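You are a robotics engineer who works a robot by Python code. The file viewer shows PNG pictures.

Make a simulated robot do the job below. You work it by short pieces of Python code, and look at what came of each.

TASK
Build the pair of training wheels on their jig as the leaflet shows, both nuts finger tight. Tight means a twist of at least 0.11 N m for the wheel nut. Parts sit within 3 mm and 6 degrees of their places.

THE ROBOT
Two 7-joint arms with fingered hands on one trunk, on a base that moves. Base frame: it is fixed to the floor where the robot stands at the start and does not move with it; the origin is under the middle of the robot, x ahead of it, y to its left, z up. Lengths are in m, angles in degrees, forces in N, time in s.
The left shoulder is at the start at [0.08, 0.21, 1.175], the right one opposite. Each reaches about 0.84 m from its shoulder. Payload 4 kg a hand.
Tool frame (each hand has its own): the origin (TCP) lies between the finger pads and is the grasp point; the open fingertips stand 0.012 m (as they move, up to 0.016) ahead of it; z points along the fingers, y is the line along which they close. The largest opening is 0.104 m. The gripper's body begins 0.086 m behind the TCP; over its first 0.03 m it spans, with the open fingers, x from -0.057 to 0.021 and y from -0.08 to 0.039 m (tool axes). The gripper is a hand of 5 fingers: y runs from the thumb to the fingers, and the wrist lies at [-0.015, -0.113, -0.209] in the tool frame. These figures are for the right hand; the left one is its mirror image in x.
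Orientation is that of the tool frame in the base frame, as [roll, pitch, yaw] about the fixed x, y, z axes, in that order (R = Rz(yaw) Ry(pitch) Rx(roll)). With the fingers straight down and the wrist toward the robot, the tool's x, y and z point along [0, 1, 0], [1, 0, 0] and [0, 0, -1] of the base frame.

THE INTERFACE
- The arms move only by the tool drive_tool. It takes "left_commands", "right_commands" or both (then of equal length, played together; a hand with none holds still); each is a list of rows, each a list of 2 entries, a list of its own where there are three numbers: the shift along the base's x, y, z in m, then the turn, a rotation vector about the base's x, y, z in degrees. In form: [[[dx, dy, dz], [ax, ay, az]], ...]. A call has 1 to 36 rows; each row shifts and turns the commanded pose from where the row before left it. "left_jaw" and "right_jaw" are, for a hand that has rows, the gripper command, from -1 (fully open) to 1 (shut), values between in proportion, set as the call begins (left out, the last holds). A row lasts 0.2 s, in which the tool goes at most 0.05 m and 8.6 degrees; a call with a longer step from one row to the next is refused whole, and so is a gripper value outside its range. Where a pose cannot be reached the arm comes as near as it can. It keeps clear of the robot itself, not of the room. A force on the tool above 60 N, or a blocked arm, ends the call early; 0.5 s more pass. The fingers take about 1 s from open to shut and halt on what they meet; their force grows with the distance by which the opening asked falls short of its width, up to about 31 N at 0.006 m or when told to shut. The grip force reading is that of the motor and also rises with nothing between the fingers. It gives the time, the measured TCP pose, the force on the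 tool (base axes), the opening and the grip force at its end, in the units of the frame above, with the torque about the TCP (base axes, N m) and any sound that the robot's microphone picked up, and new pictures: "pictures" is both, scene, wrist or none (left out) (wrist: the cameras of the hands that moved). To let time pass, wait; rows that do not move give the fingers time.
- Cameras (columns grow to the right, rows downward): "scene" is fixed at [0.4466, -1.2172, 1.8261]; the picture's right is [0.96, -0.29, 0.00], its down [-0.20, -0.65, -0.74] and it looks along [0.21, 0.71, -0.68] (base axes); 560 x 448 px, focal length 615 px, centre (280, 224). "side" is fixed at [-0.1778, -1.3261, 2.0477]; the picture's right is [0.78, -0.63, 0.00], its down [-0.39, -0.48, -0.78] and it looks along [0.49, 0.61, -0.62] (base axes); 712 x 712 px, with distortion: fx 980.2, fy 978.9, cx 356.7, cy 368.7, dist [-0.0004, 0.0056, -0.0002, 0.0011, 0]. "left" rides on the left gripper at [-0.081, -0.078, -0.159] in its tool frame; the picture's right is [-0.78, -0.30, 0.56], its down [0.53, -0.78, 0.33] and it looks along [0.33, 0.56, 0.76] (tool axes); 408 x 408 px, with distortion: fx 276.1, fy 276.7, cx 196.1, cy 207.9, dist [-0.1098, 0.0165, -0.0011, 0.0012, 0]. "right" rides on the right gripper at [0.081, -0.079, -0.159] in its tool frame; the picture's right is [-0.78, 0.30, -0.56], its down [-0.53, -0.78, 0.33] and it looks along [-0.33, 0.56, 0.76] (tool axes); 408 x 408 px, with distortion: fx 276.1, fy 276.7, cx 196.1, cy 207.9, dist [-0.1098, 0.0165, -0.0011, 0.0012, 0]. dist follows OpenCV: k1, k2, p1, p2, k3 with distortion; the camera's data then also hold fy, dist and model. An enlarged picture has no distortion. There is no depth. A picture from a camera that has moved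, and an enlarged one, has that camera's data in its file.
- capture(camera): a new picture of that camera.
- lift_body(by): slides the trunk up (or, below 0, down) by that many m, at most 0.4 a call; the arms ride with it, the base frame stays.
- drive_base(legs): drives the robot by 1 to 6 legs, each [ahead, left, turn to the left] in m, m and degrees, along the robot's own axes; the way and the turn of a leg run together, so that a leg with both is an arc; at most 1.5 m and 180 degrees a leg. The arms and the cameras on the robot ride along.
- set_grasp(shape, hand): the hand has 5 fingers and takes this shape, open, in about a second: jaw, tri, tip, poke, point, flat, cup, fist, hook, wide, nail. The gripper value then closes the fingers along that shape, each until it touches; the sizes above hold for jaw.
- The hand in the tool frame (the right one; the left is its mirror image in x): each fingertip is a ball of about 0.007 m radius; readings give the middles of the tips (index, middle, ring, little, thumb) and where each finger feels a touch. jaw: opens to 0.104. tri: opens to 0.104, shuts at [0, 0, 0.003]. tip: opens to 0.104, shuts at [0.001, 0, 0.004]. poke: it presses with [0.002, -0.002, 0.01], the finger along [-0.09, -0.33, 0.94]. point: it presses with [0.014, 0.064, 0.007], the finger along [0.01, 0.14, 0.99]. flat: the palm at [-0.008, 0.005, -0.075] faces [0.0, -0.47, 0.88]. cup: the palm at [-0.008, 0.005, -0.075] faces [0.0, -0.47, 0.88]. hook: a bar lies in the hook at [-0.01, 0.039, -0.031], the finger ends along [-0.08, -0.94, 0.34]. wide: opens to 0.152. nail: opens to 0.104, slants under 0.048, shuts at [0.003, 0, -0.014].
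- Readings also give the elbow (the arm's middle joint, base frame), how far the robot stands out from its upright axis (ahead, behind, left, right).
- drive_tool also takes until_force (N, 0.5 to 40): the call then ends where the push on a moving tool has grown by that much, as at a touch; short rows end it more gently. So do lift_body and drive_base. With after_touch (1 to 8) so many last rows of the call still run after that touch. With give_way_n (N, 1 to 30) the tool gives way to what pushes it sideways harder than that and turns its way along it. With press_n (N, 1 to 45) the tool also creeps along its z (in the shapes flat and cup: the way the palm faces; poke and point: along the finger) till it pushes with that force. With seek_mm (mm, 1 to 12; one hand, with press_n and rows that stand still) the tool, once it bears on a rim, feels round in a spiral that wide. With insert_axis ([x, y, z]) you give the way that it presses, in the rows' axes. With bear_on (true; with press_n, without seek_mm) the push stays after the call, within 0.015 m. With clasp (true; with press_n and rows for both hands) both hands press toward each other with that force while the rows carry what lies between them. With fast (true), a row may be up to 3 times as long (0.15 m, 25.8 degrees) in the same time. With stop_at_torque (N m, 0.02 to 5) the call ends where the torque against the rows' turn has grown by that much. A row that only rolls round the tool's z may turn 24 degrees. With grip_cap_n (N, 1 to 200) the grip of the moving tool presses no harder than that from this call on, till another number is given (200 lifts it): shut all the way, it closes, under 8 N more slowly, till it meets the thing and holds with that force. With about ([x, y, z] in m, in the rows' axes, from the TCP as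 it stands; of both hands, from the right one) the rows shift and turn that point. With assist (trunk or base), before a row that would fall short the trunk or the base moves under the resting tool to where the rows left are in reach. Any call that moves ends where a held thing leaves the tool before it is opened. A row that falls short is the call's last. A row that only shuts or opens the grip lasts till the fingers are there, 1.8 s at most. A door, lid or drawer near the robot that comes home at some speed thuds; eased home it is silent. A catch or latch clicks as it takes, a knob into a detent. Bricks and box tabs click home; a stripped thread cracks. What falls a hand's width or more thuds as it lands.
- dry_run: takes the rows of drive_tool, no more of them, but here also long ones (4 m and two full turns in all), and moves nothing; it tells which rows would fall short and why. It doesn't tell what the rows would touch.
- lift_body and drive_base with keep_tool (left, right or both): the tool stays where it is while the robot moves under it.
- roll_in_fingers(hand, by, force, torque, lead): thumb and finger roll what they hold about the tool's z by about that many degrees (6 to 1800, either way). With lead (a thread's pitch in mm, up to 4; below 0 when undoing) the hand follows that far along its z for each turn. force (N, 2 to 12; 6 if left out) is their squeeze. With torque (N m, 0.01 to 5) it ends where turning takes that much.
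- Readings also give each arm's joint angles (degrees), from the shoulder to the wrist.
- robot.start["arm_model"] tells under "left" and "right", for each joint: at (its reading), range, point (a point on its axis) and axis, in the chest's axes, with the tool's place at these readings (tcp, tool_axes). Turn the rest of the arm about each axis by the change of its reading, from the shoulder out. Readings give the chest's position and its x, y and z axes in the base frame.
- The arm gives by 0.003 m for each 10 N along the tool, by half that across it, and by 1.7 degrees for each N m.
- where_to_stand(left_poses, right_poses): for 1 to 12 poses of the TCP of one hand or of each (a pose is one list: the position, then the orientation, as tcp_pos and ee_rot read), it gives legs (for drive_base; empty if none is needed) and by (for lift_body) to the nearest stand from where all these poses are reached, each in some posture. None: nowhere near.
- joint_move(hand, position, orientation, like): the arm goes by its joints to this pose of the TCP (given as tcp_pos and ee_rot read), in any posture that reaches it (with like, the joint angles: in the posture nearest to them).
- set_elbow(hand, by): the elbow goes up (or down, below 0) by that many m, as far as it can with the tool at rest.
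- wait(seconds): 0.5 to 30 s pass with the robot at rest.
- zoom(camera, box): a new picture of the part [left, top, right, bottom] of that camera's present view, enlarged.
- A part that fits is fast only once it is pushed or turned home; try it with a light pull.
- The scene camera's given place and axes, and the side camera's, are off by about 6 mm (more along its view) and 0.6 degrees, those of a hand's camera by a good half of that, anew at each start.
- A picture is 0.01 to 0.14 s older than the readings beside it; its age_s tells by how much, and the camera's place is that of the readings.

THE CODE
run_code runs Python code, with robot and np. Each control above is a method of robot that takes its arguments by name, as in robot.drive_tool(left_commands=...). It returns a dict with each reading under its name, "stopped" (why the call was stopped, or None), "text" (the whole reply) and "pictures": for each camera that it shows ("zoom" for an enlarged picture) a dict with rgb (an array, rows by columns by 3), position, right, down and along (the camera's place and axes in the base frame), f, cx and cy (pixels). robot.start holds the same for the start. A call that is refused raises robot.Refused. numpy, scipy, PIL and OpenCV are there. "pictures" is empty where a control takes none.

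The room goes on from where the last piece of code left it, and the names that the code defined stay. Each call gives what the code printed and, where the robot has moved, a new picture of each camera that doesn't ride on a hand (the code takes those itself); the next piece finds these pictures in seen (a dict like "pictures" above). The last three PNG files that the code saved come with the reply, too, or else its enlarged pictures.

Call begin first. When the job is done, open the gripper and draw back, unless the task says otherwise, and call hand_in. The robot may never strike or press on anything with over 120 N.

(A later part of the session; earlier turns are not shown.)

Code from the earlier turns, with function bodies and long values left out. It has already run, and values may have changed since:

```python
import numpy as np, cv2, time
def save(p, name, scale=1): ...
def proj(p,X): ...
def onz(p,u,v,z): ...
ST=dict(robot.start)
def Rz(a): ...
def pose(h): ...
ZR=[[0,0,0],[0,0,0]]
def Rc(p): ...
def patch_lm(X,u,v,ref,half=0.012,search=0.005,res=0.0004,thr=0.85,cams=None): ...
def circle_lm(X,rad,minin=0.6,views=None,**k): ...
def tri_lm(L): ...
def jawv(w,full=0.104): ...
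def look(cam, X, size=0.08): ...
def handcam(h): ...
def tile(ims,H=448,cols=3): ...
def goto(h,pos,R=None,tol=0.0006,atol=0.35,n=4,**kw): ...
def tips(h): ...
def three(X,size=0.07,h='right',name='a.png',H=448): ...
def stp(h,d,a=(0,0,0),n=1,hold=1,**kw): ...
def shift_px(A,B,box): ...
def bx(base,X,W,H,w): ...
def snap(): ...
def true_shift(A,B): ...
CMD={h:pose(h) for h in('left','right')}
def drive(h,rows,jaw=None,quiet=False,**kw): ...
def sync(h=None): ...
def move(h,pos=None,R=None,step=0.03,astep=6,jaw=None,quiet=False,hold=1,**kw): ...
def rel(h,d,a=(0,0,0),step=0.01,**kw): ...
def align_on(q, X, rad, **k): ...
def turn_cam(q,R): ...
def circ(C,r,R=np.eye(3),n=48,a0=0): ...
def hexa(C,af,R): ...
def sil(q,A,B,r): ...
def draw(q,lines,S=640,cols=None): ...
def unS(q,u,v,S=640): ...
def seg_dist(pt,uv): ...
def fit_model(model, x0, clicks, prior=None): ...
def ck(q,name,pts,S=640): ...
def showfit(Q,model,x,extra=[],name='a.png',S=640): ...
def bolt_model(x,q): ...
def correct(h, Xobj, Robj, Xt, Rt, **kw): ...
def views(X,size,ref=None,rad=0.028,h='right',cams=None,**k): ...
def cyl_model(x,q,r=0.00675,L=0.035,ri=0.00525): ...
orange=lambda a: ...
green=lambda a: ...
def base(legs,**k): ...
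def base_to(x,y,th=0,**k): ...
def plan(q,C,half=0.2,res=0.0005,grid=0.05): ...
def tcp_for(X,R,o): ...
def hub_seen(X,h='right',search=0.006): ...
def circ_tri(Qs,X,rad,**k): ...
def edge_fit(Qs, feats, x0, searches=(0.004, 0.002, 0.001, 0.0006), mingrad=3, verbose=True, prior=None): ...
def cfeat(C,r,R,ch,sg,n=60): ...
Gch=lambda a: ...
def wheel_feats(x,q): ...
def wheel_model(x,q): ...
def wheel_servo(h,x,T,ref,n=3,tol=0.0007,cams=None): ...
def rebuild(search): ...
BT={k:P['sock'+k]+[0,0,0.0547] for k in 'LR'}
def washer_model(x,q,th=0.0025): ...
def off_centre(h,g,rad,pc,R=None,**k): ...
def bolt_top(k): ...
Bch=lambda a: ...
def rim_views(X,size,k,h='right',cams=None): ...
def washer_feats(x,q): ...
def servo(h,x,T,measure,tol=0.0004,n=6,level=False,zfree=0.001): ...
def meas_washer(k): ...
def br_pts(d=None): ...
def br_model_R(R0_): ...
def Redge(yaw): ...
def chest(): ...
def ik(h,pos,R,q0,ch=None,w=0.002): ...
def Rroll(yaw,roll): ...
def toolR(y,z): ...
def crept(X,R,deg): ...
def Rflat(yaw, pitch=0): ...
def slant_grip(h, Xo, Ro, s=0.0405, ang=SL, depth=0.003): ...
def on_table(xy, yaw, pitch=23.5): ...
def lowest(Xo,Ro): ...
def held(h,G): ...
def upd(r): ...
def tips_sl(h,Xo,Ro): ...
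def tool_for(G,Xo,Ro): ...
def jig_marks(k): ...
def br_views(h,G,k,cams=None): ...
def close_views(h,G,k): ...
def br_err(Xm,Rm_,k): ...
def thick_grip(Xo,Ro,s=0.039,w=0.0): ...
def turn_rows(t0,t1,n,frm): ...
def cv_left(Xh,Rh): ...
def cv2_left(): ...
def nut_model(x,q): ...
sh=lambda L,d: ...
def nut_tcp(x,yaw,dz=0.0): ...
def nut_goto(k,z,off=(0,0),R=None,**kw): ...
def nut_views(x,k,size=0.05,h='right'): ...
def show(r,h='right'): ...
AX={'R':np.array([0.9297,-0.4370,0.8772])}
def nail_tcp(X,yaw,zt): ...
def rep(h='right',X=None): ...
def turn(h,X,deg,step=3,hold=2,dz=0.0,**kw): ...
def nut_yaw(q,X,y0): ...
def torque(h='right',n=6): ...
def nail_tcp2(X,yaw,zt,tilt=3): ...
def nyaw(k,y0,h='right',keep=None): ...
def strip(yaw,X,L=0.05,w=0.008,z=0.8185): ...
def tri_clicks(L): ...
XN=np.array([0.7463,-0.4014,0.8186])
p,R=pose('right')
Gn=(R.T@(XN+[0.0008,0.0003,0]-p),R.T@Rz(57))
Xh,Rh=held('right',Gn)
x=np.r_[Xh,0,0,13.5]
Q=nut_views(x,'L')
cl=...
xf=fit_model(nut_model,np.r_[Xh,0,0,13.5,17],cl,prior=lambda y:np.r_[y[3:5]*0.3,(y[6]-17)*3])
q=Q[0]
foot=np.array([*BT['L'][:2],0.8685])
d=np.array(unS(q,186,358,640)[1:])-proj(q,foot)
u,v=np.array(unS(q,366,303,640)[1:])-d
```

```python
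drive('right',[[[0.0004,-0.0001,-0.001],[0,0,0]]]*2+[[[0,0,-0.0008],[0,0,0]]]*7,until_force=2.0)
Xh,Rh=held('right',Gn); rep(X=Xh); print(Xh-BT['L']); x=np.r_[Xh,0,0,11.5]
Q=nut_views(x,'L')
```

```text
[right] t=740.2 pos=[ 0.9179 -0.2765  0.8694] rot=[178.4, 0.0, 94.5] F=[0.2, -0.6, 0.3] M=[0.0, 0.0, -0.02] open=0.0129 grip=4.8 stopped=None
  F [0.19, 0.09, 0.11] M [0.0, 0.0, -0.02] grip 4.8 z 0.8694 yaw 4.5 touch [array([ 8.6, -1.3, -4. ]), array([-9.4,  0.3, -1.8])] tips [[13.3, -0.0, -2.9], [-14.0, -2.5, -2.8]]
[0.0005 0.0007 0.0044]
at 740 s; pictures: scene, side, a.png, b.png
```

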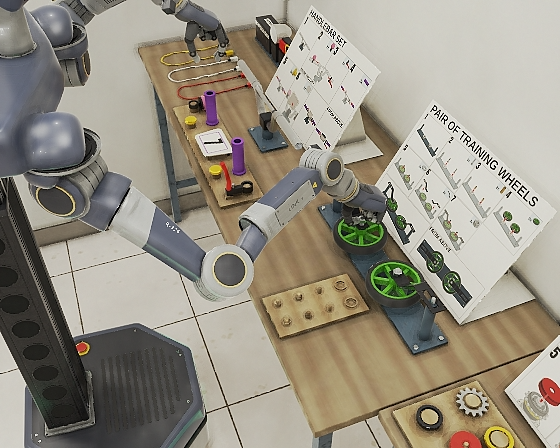

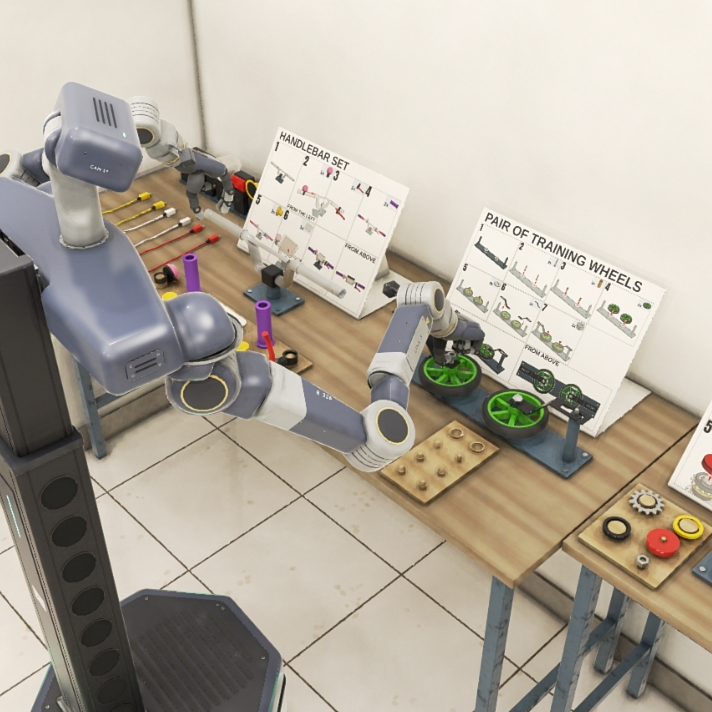

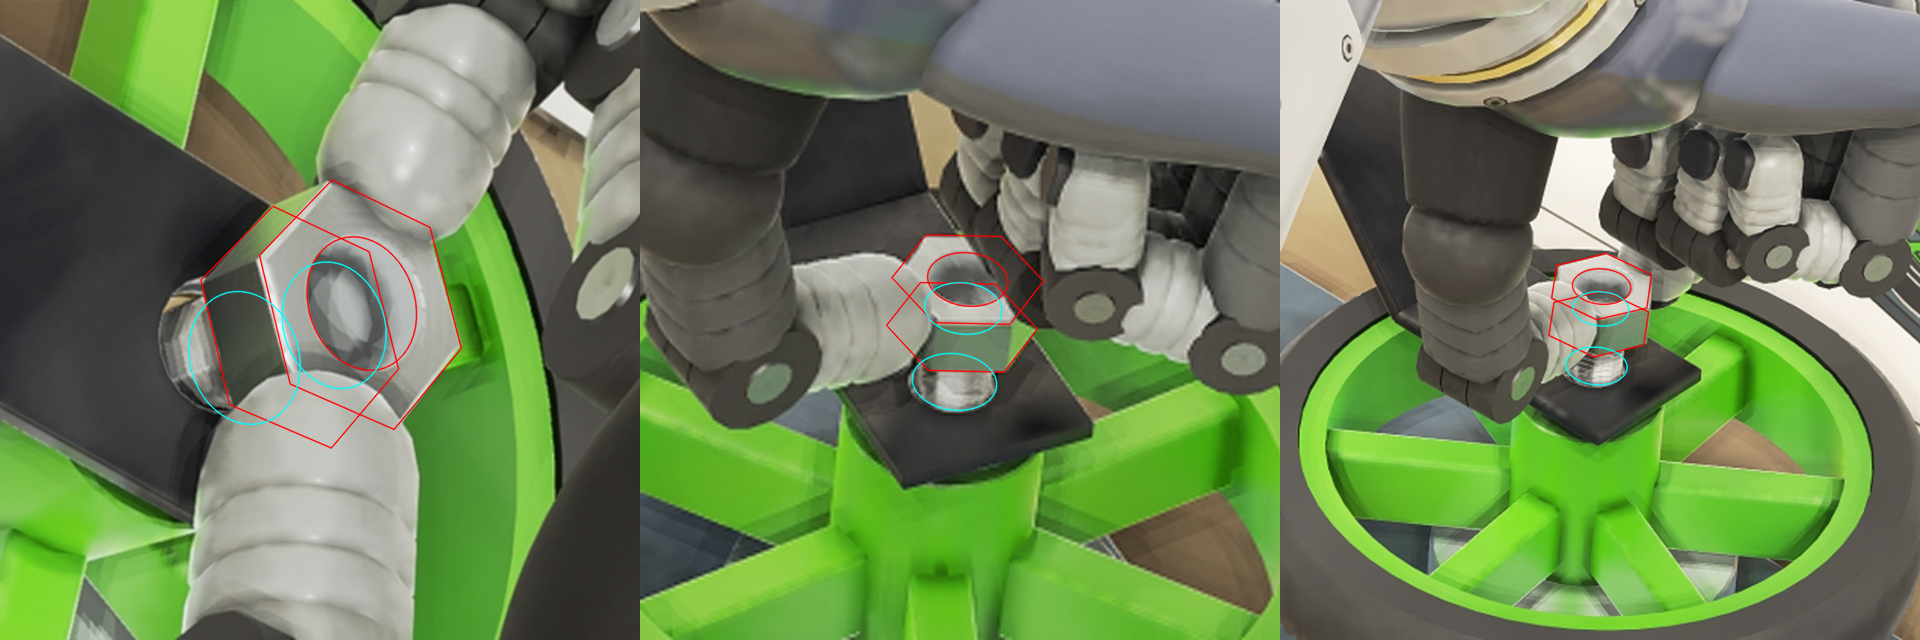

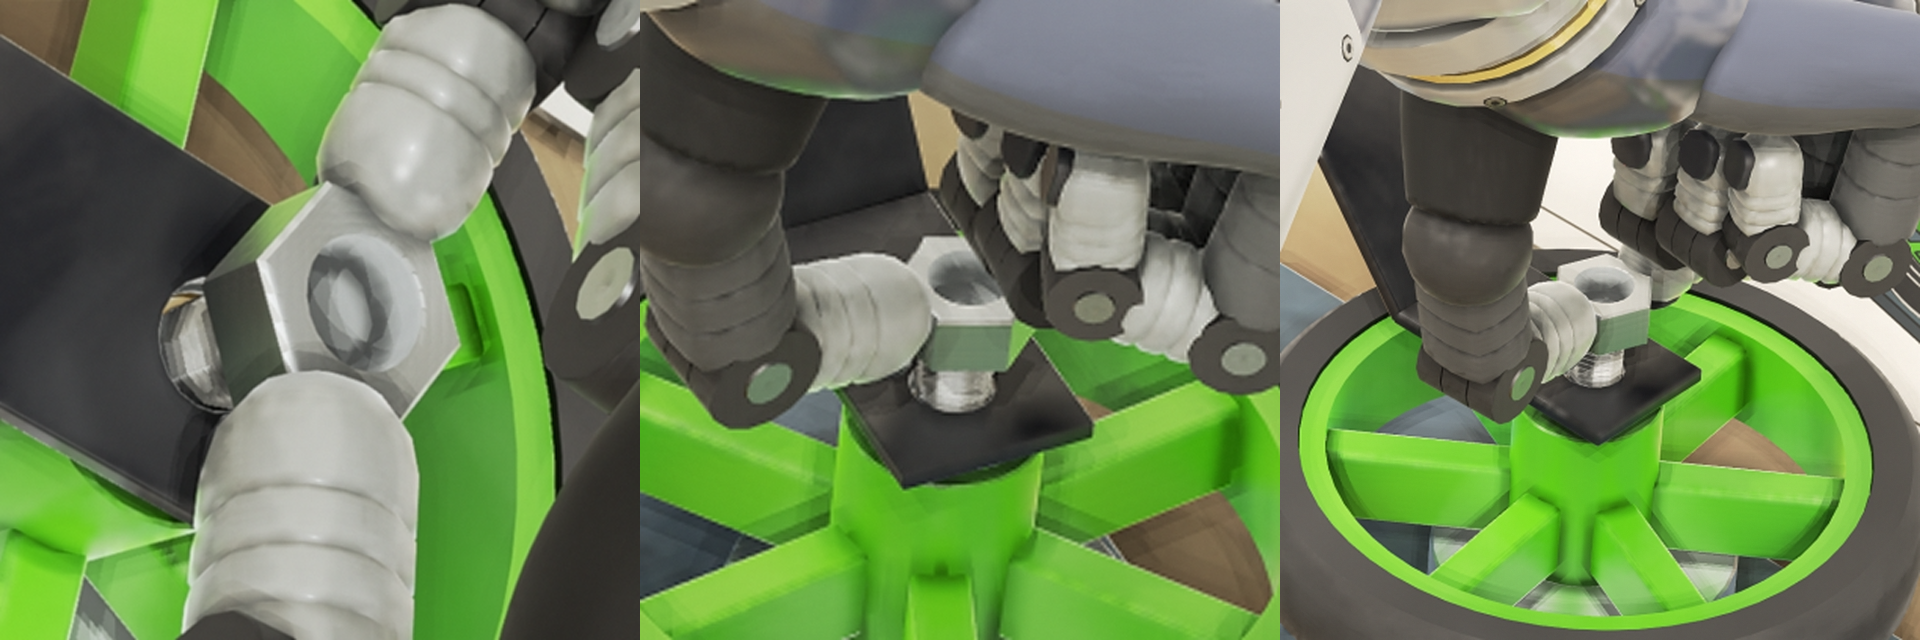

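```python
drive('right',[[[0,0,-0.0006],[0,0,0]]]*12,until_force=2.0)
r=upd(robot.wait(seconds=0.6)); Xh,Rh=held('right',Gn); rep(X=Xh); print(Xh-BT['L']); x=np.r_[Xh,0,0,11.5]
Q=nut_views(x,'L')
```

```text
[right] t=743.4 pos=[ 0.9177 -0.2776  0.8639] rot=[178.6, 0.0, 94.7] F=[-0.3, 0.5, -0.3] M=[-0.02, 0.0, 0.02] open=0.013 grip=4.9 stopped=stopped in row 12 (right hand): the force on the tool changed by as much as was asked; the commanded pose now lies on the row's line, as far along as the tool got
  F [0.2, 0.17, 0.04] M [0.04, -0.01, 0.01] grip 5.3 z 0.8639 yaw 4.7 touch [array([ 8.8, -0.6, -3.7]), array([-8.9, -0.3, -1.8])] tips [[13.3, 0.0, -3.0], [-14.0, -2.5, -2.7]]
[ 0.0003 -0.0004 -0.0011]
at 744 s; pictures: scene, side, a.png, b.png
```

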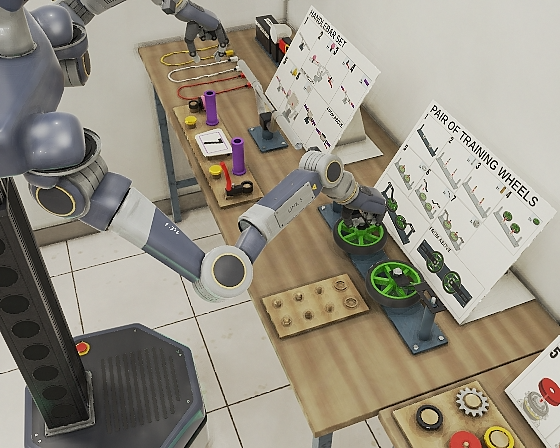

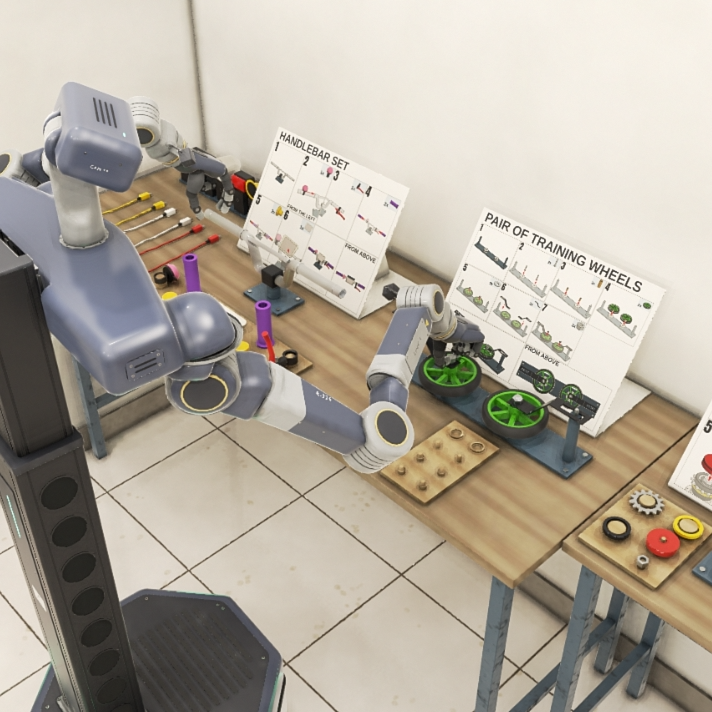

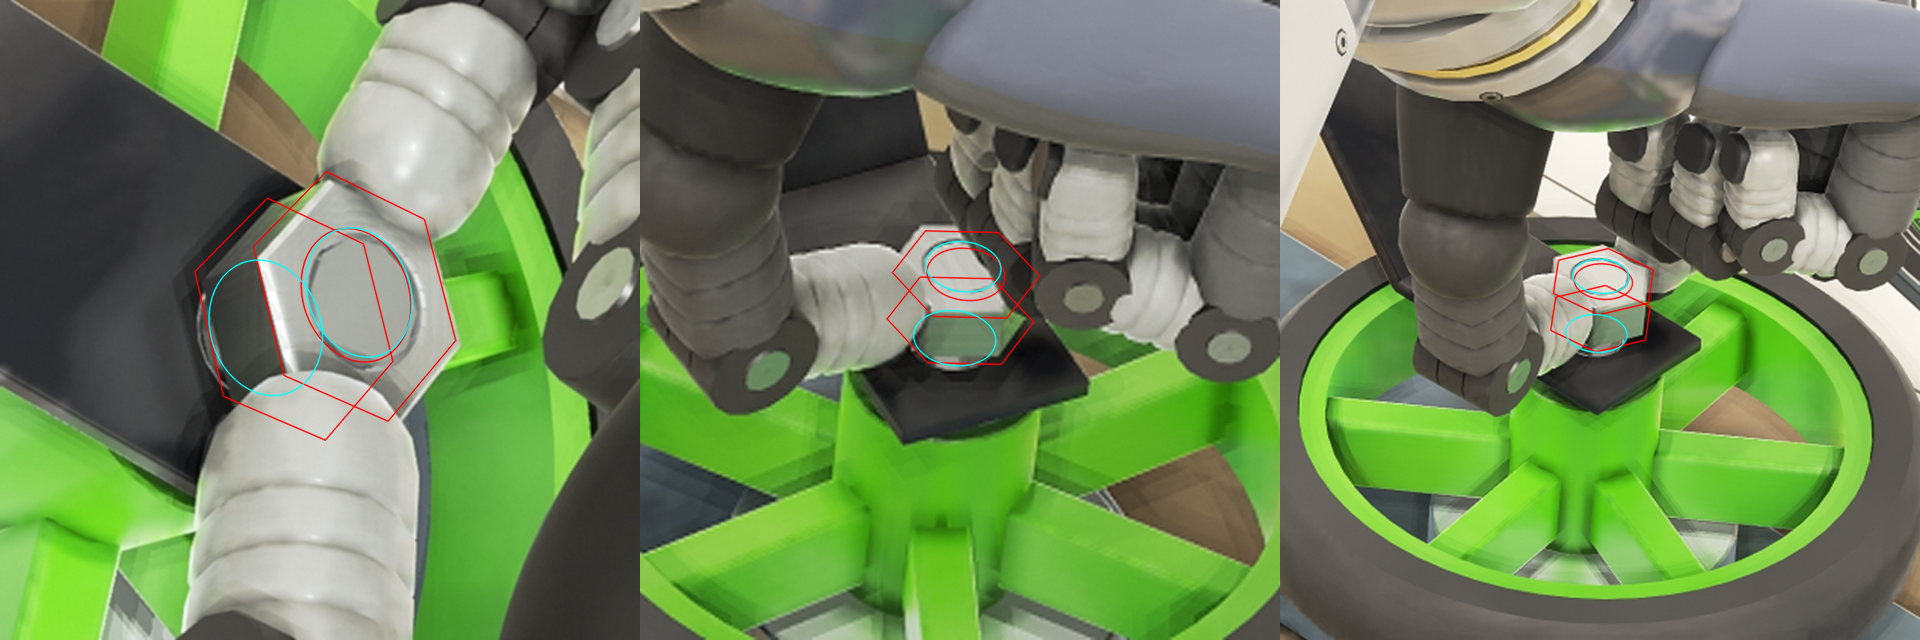

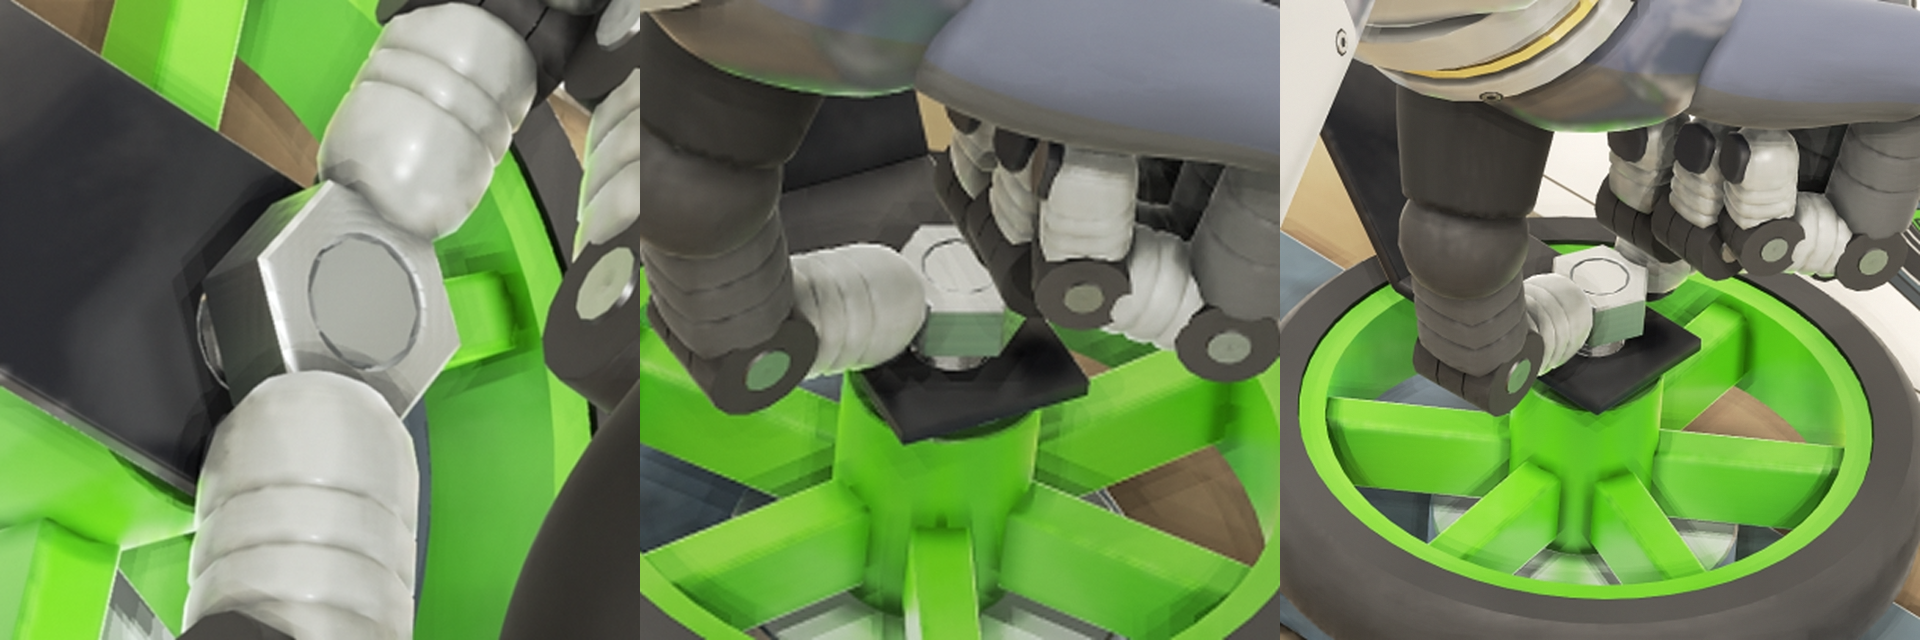

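```python
AX['L']=np.array([0.9165,-0.2734,0.877])
r=upd(robot.roll_in_fingers(hand='right',by=360,force=6,lead=1.0)); sync(); show(r)
Q=nut_views(x,'L',size=0.045)
```

```text
t: 766.4
right_tcp_pos: [0.9182, -0.2769, 0.8633]
right_ee_rot: [178.3, -0.1, 94.7]
right_ft_force: [1.3, 0.1, 0.4]
right_moment: [-0.05, 0.0, -0.03]
right_opening: 0.0201
right_finger_force: 0.0
right_fingertips: [[0.0081, 0.0173, -0.0144], [-0.0077, -0.0023, -0.0501], [-0.0239, -0.0065, -0.0578], [-0.0361, -0.0059, -0.0635], [-0.0031, -0.0164, -0.0168]]
fingers rolled: 359.0
strokes: 11
at 766 s; pictures: scene, side, a.png, b.png
```

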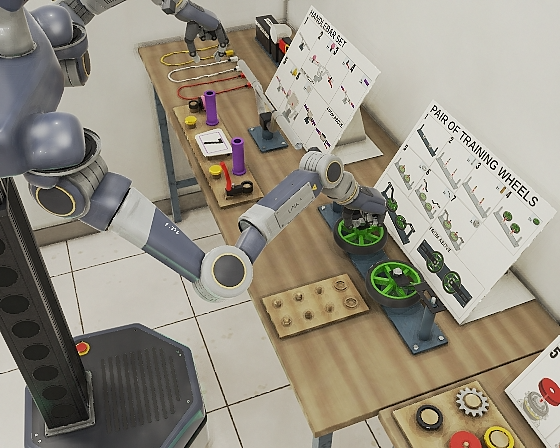

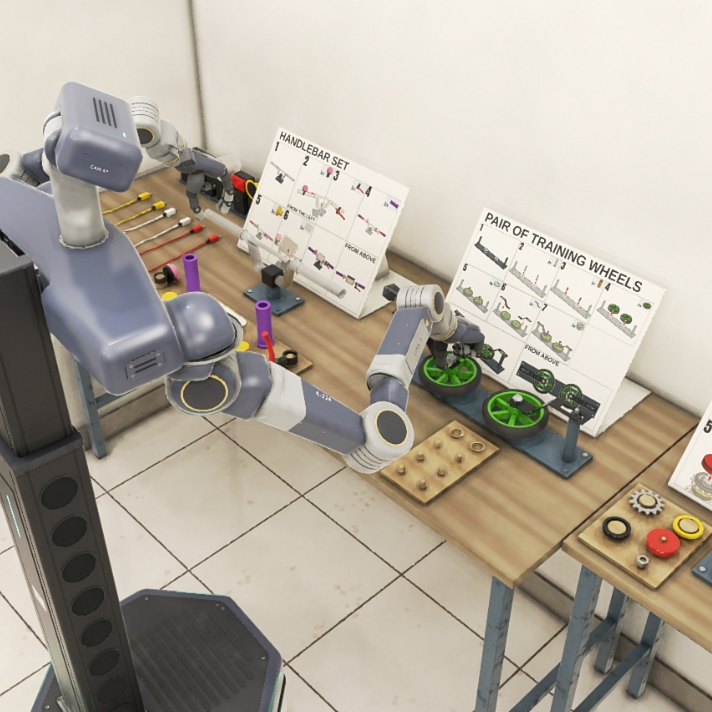

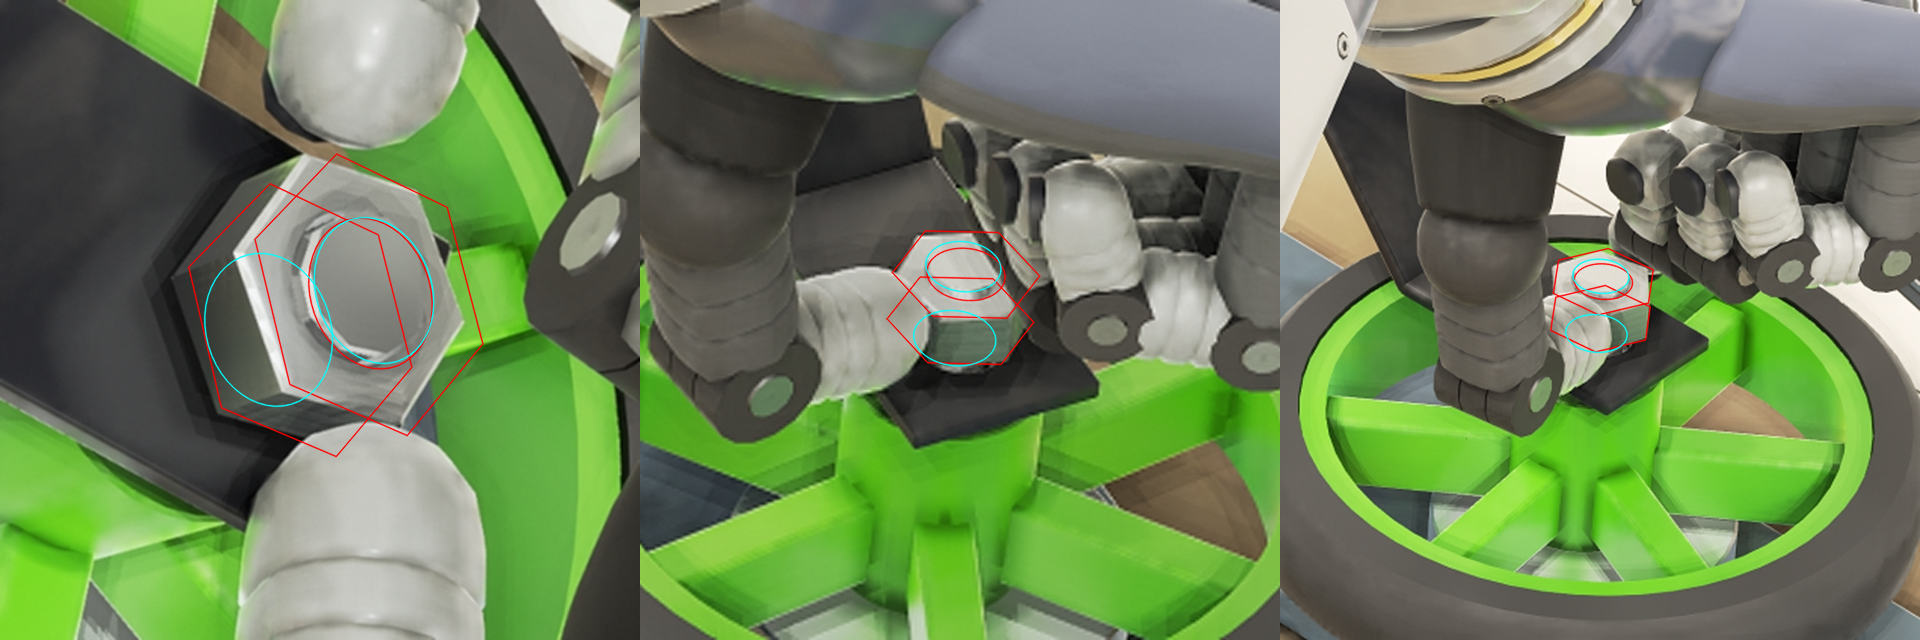

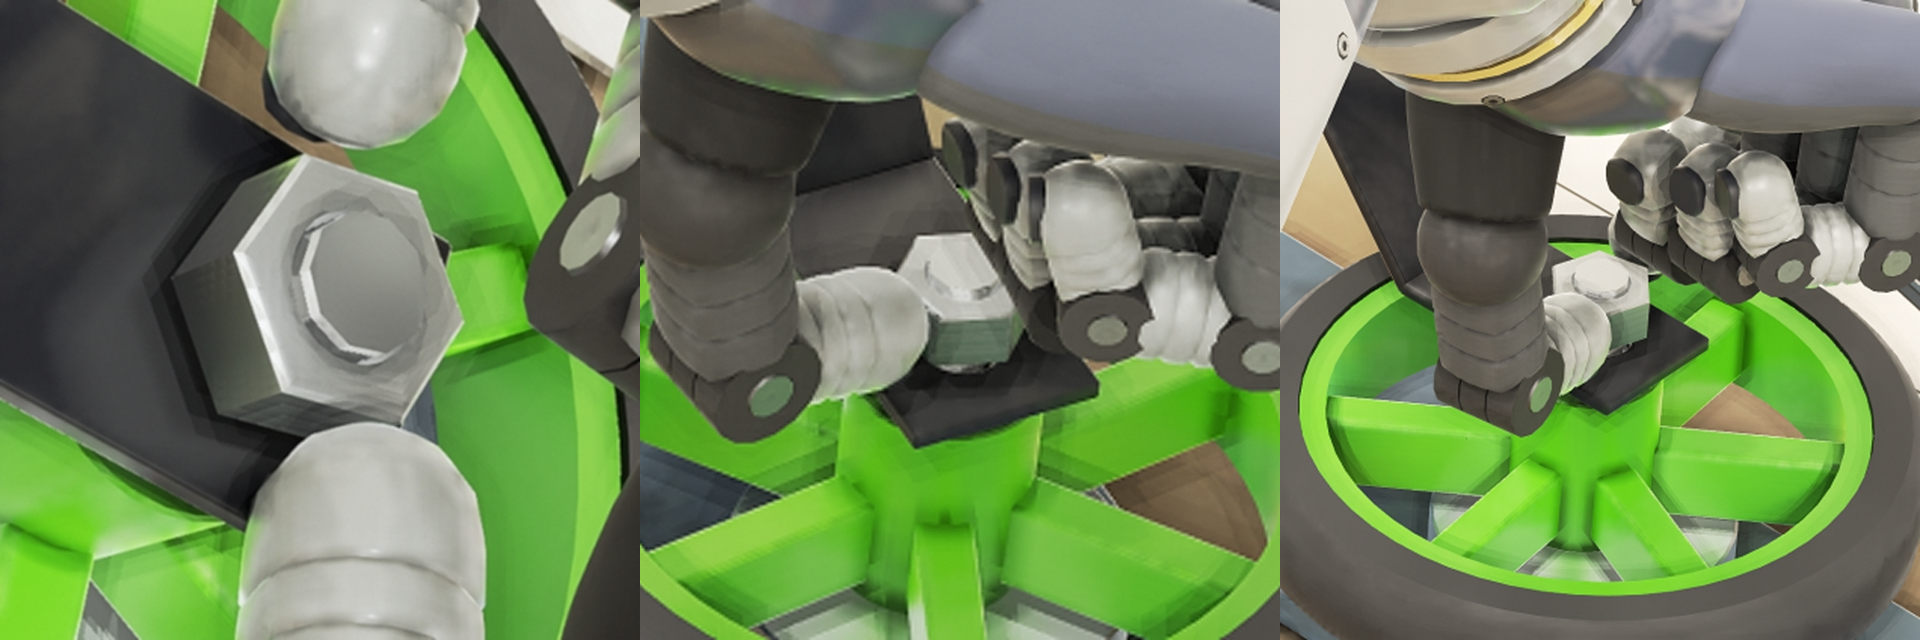

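```python
rep(X=AX['L'])
drive('right',[[[-0.0009,0.0003,0],[0,0,0]],ZR,ZR],quiet=True); rep(X=AX['L'])
r=upd(robot.roll_in_fingers(hand='right',by=660,force=6,lead=0.8)); sync(); show(r); rep(X=AX['L'])
x=np.r_[AX['L'],0,0,10]
Q=nut_views(x,'L',size=0.045)
```

```text
F [0.2, 0.17, 0.04] M [-0.05, 0.0, -0.03] grip 0.0 z 0.8633 yaw 4.7 touch [] tips [[17.8, 5.9, 1.2], [-14.9, -8.0, 2.6]]
  F [-0.03, 0.2, -0.13] M [0.0, 0.03, 0.0] grip 0.0 z 0.8622 yaw 4.7 touch [] tips [[18.6, 2.0, -0.4], [-18.9, -3.5, 0.9]]
t: 805.3
right_tcp_pos: [0.9171, -0.2767, 0.8629]
right_ee_rot: [178.5, -0.1, 94.7]
right_ft_force: [0.4, -0.6, -0.9]
right_mean force: [0.61, 0.04, 0.26]
right_moment: [0.0, 0.0, 0.01]
right_opening: 0.0205
right_finger_force: 0.1
right_fingertips: [[0.0077, 0.0176, -0.0132], [-0.0084, -0.0027, -0.0496], [-0.0245, -0.0058, -0.0571], [-0.0354, -0.0074, -0.0638], [-0.003, -0.0171, -0.0158]]
fingers rolled: 661.0
strokes: 18
  F [0.61, 0.04, 0.26] M [0.0, 0.0, 0.01] grip 0.1 z 0.8629 yaw 4.7 touch [] tips [[17.2, 5.8, -0.4], [-16.6, -7.8, 1.2]]
at 805 s; pictures: scene, side, a.png, b.png
```

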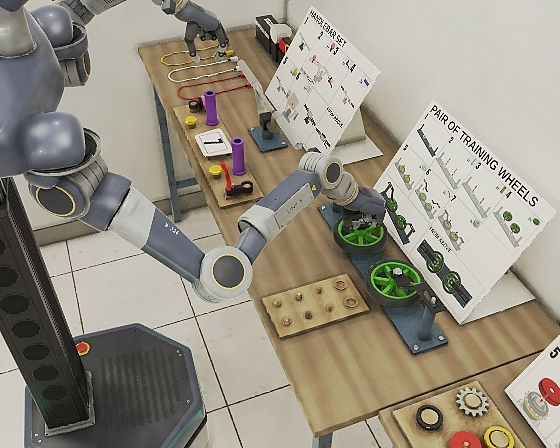

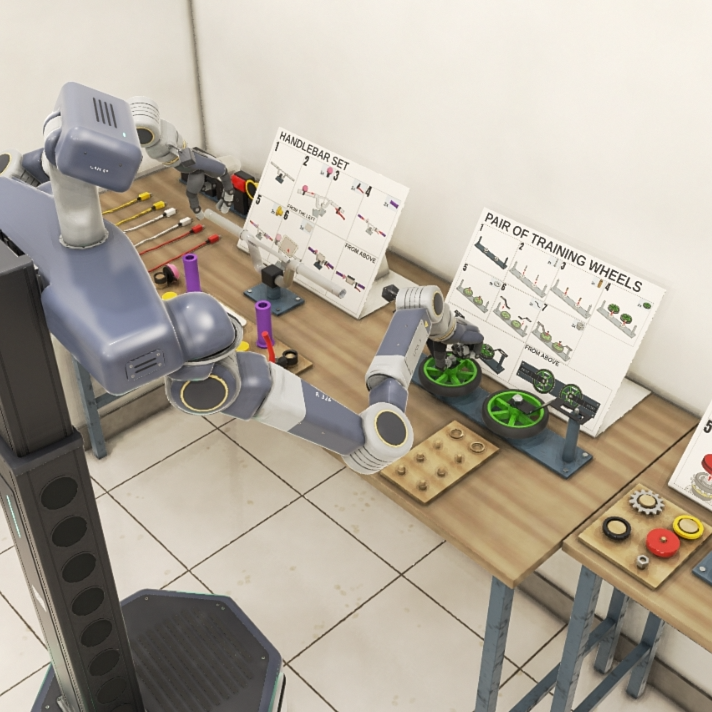

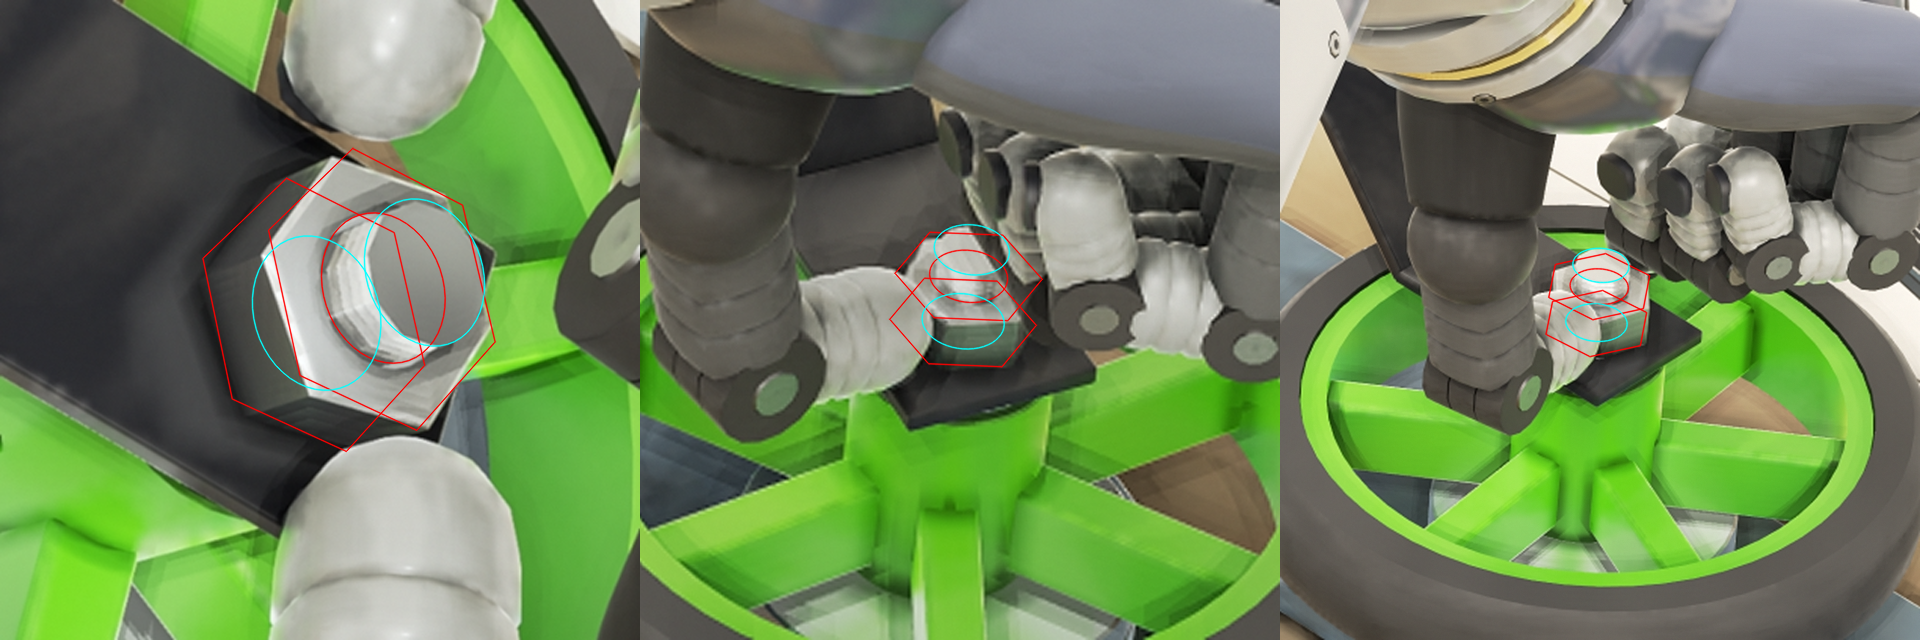

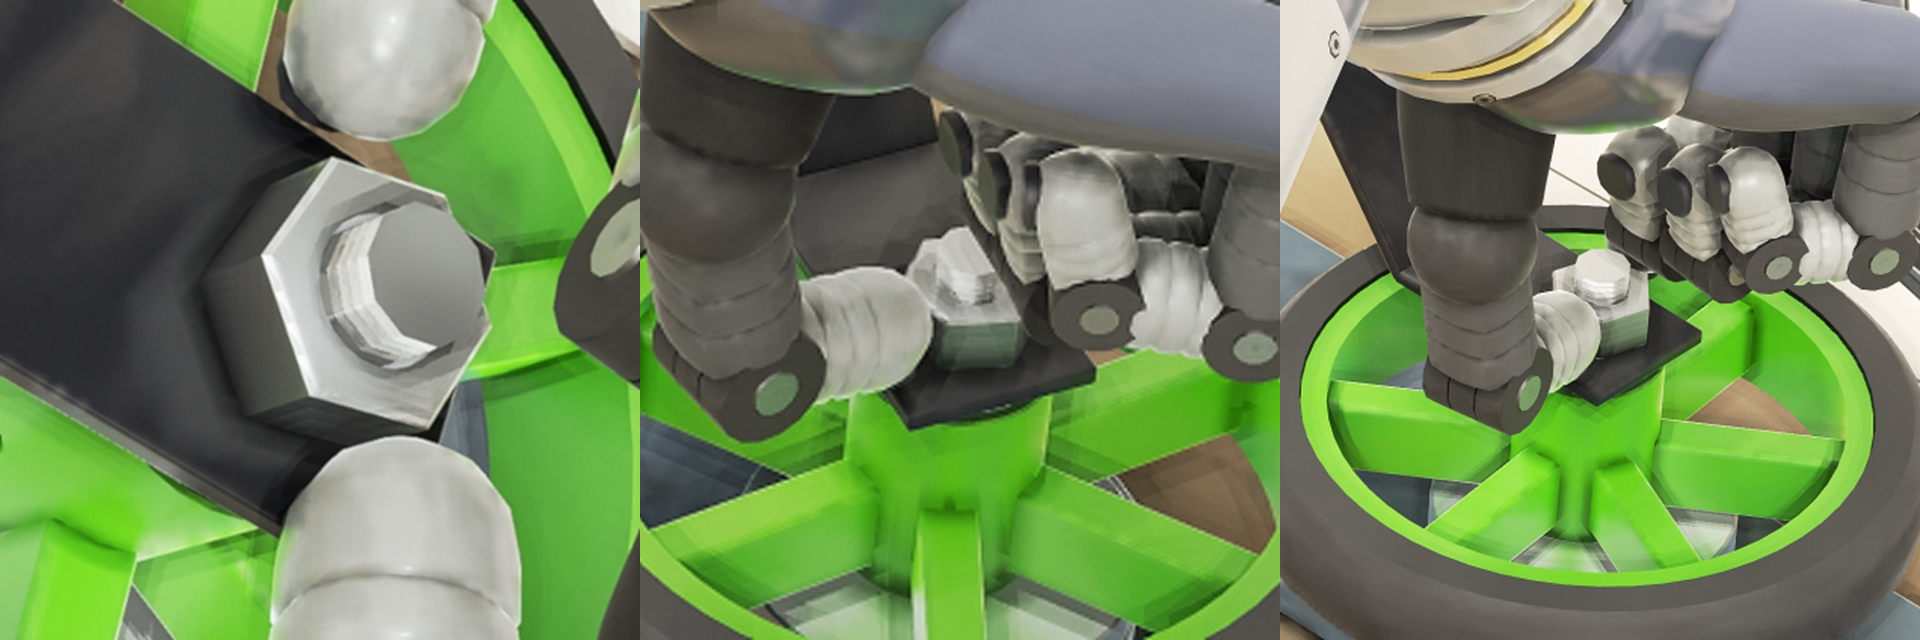

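```python
y=nyaw('L',22); print('nut',y)
def grip_nut(k,y,zt=0.876,caps=(6,12)):
    drive('right',[ZR]*2,jaw=jawv(0.025),quiet=True)
    pk,Rk=nail_tcp2(AX[k],y,zt)
    move('right',pk,Rk,step=0.004,astep=7,hold=2,quiet=True); rep(X=AX[k])
    for c in caps: drive('right',[ZR]*2,jaw=1,grip_cap_n=c,quiet=True); rep(X=AX[k])
def wrist_log(k,y,n,stepdeg=7,tmax=0.165):
    K=[]
    for i in range(n):
        r=turn('right',AX[k],-stepdeg,step=3.5,hold=1); rep(X=AX[k]); t=torque(n=3); y=nyaw(k,y,keep=K); print('  nut',y)
        if t>tmax or r['stopped']: break
    save(np.hstack([draw(q,[],320) for q in K[-6:]]),'c.png'); return y,t
grip_nut('L',y)
y,t=wrist_log('L',y,6,8)
Q=nut_views(np.r_[AX['L'],0,0,y],'L',size=0.06)
```

```text
nut 19.0
  F [-0.32, -0.17, 0.71] M [0.0, 0.01, 0.01] grip 0.1 z 0.8599 yaw 19.1 touch [array([-14.7,  -9.3, -11. ])] tips [[18.4, 7.2, -3.4], [-19.9, -6.5, -3.9]]
  F [0.53, 0.21, 0.64] M [0.01, 0.0, -0.03] grip 5.9 z 0.86 yaw 19.1 touch [array([ 8. ,  2.6, -4.5]), array([-8.7, -2.8, -4. ])] tips [[11.7, 5.5, -3.4], [-14.3, -3.5, -3.0]]
  F [1.04, -0.26, 1.17] M [-0.02, 0.0, 0.02] grip 12.1 z 0.8603 yaw 19.1 touch [array([ 7.8,  1.9, -5.8]), array([-7.8, -4. , -5.6])] tips [[11.5, 5.5, -2.7], [-14.2, -3.6, -2.7]]
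  F [1.04, -0.26, 1.17] M [0.04, -0.07, 0.11] grip 12.0 z 0.8604 yaw 11.4 touch [array([ 8. , -0.3, -7.6]), array([-8.4, -2.3, -4.7])] tips [[11.9, 4.6, -2.5], [-15.1, -2.1, -2.2]]
  Mz [0.11, 0.05, 0.07] mean 0.077
  nut 16.0
  F [1.87, 1.06, 2.24] M [-0.02, -0.06, 0.11] grip 12.6 z 0.8603 yaw 3.4 touch [array([ 8.6, -1.5, -7.1]), array([-9.6,  1.2, -5.2])] tips [[12.7, 2.7, -2.6], [-15.0, -0.1, -2.4]]
  Mz [0.11, 0.1, 0.09] mean 0.1
  nut 9.0
  F [-0.22, 1.44, 1.74] M [-0.02, -0.02, 0.12] grip 11.9 z 0.8604 yaw -4.8 touch [array([ 8.5, -3. , -6.6]), array([-8.8,  1.7, -5.2])] tips [[12.9, 0.7, -2.5], [-14.9, 1.8, -2.3]]
  Mz [0.09, 0.1, 0.14] mean 0.11
  nut 2.0
  F [0.58, 0.07, 1.6] M [0.02, -0.04, 0.18] grip 12.1 z 0.861 yaw -12.9 touch [array([ 9. , -3.1, -7.6]), array([-7.7,  5.1, -4. ])] tips [[14.1, -1.0, -1.9], [-13.2, 4.1, -1.7]]
  Mz [0.14, 0.16, 0.13] mean 0.143
  nut -3.0
  F [0.87, 0.42, 2.33] M [0.03, -0.05, 0.22] grip 12.3 z 0.8612 yaw -20.6 touch [array([ 9. , -4. , -7.6]), array([-7.7,  4.8, -5.4])] tips [[14.0, -2.5, -1.7], [-12.3, 5.9, -2.7]]
  Mz [0.22, 0.19, 0.18] mean 0.197
  nut -7.0
at 818 s; pictures: scene, side, c.png, a.png, b.png
```

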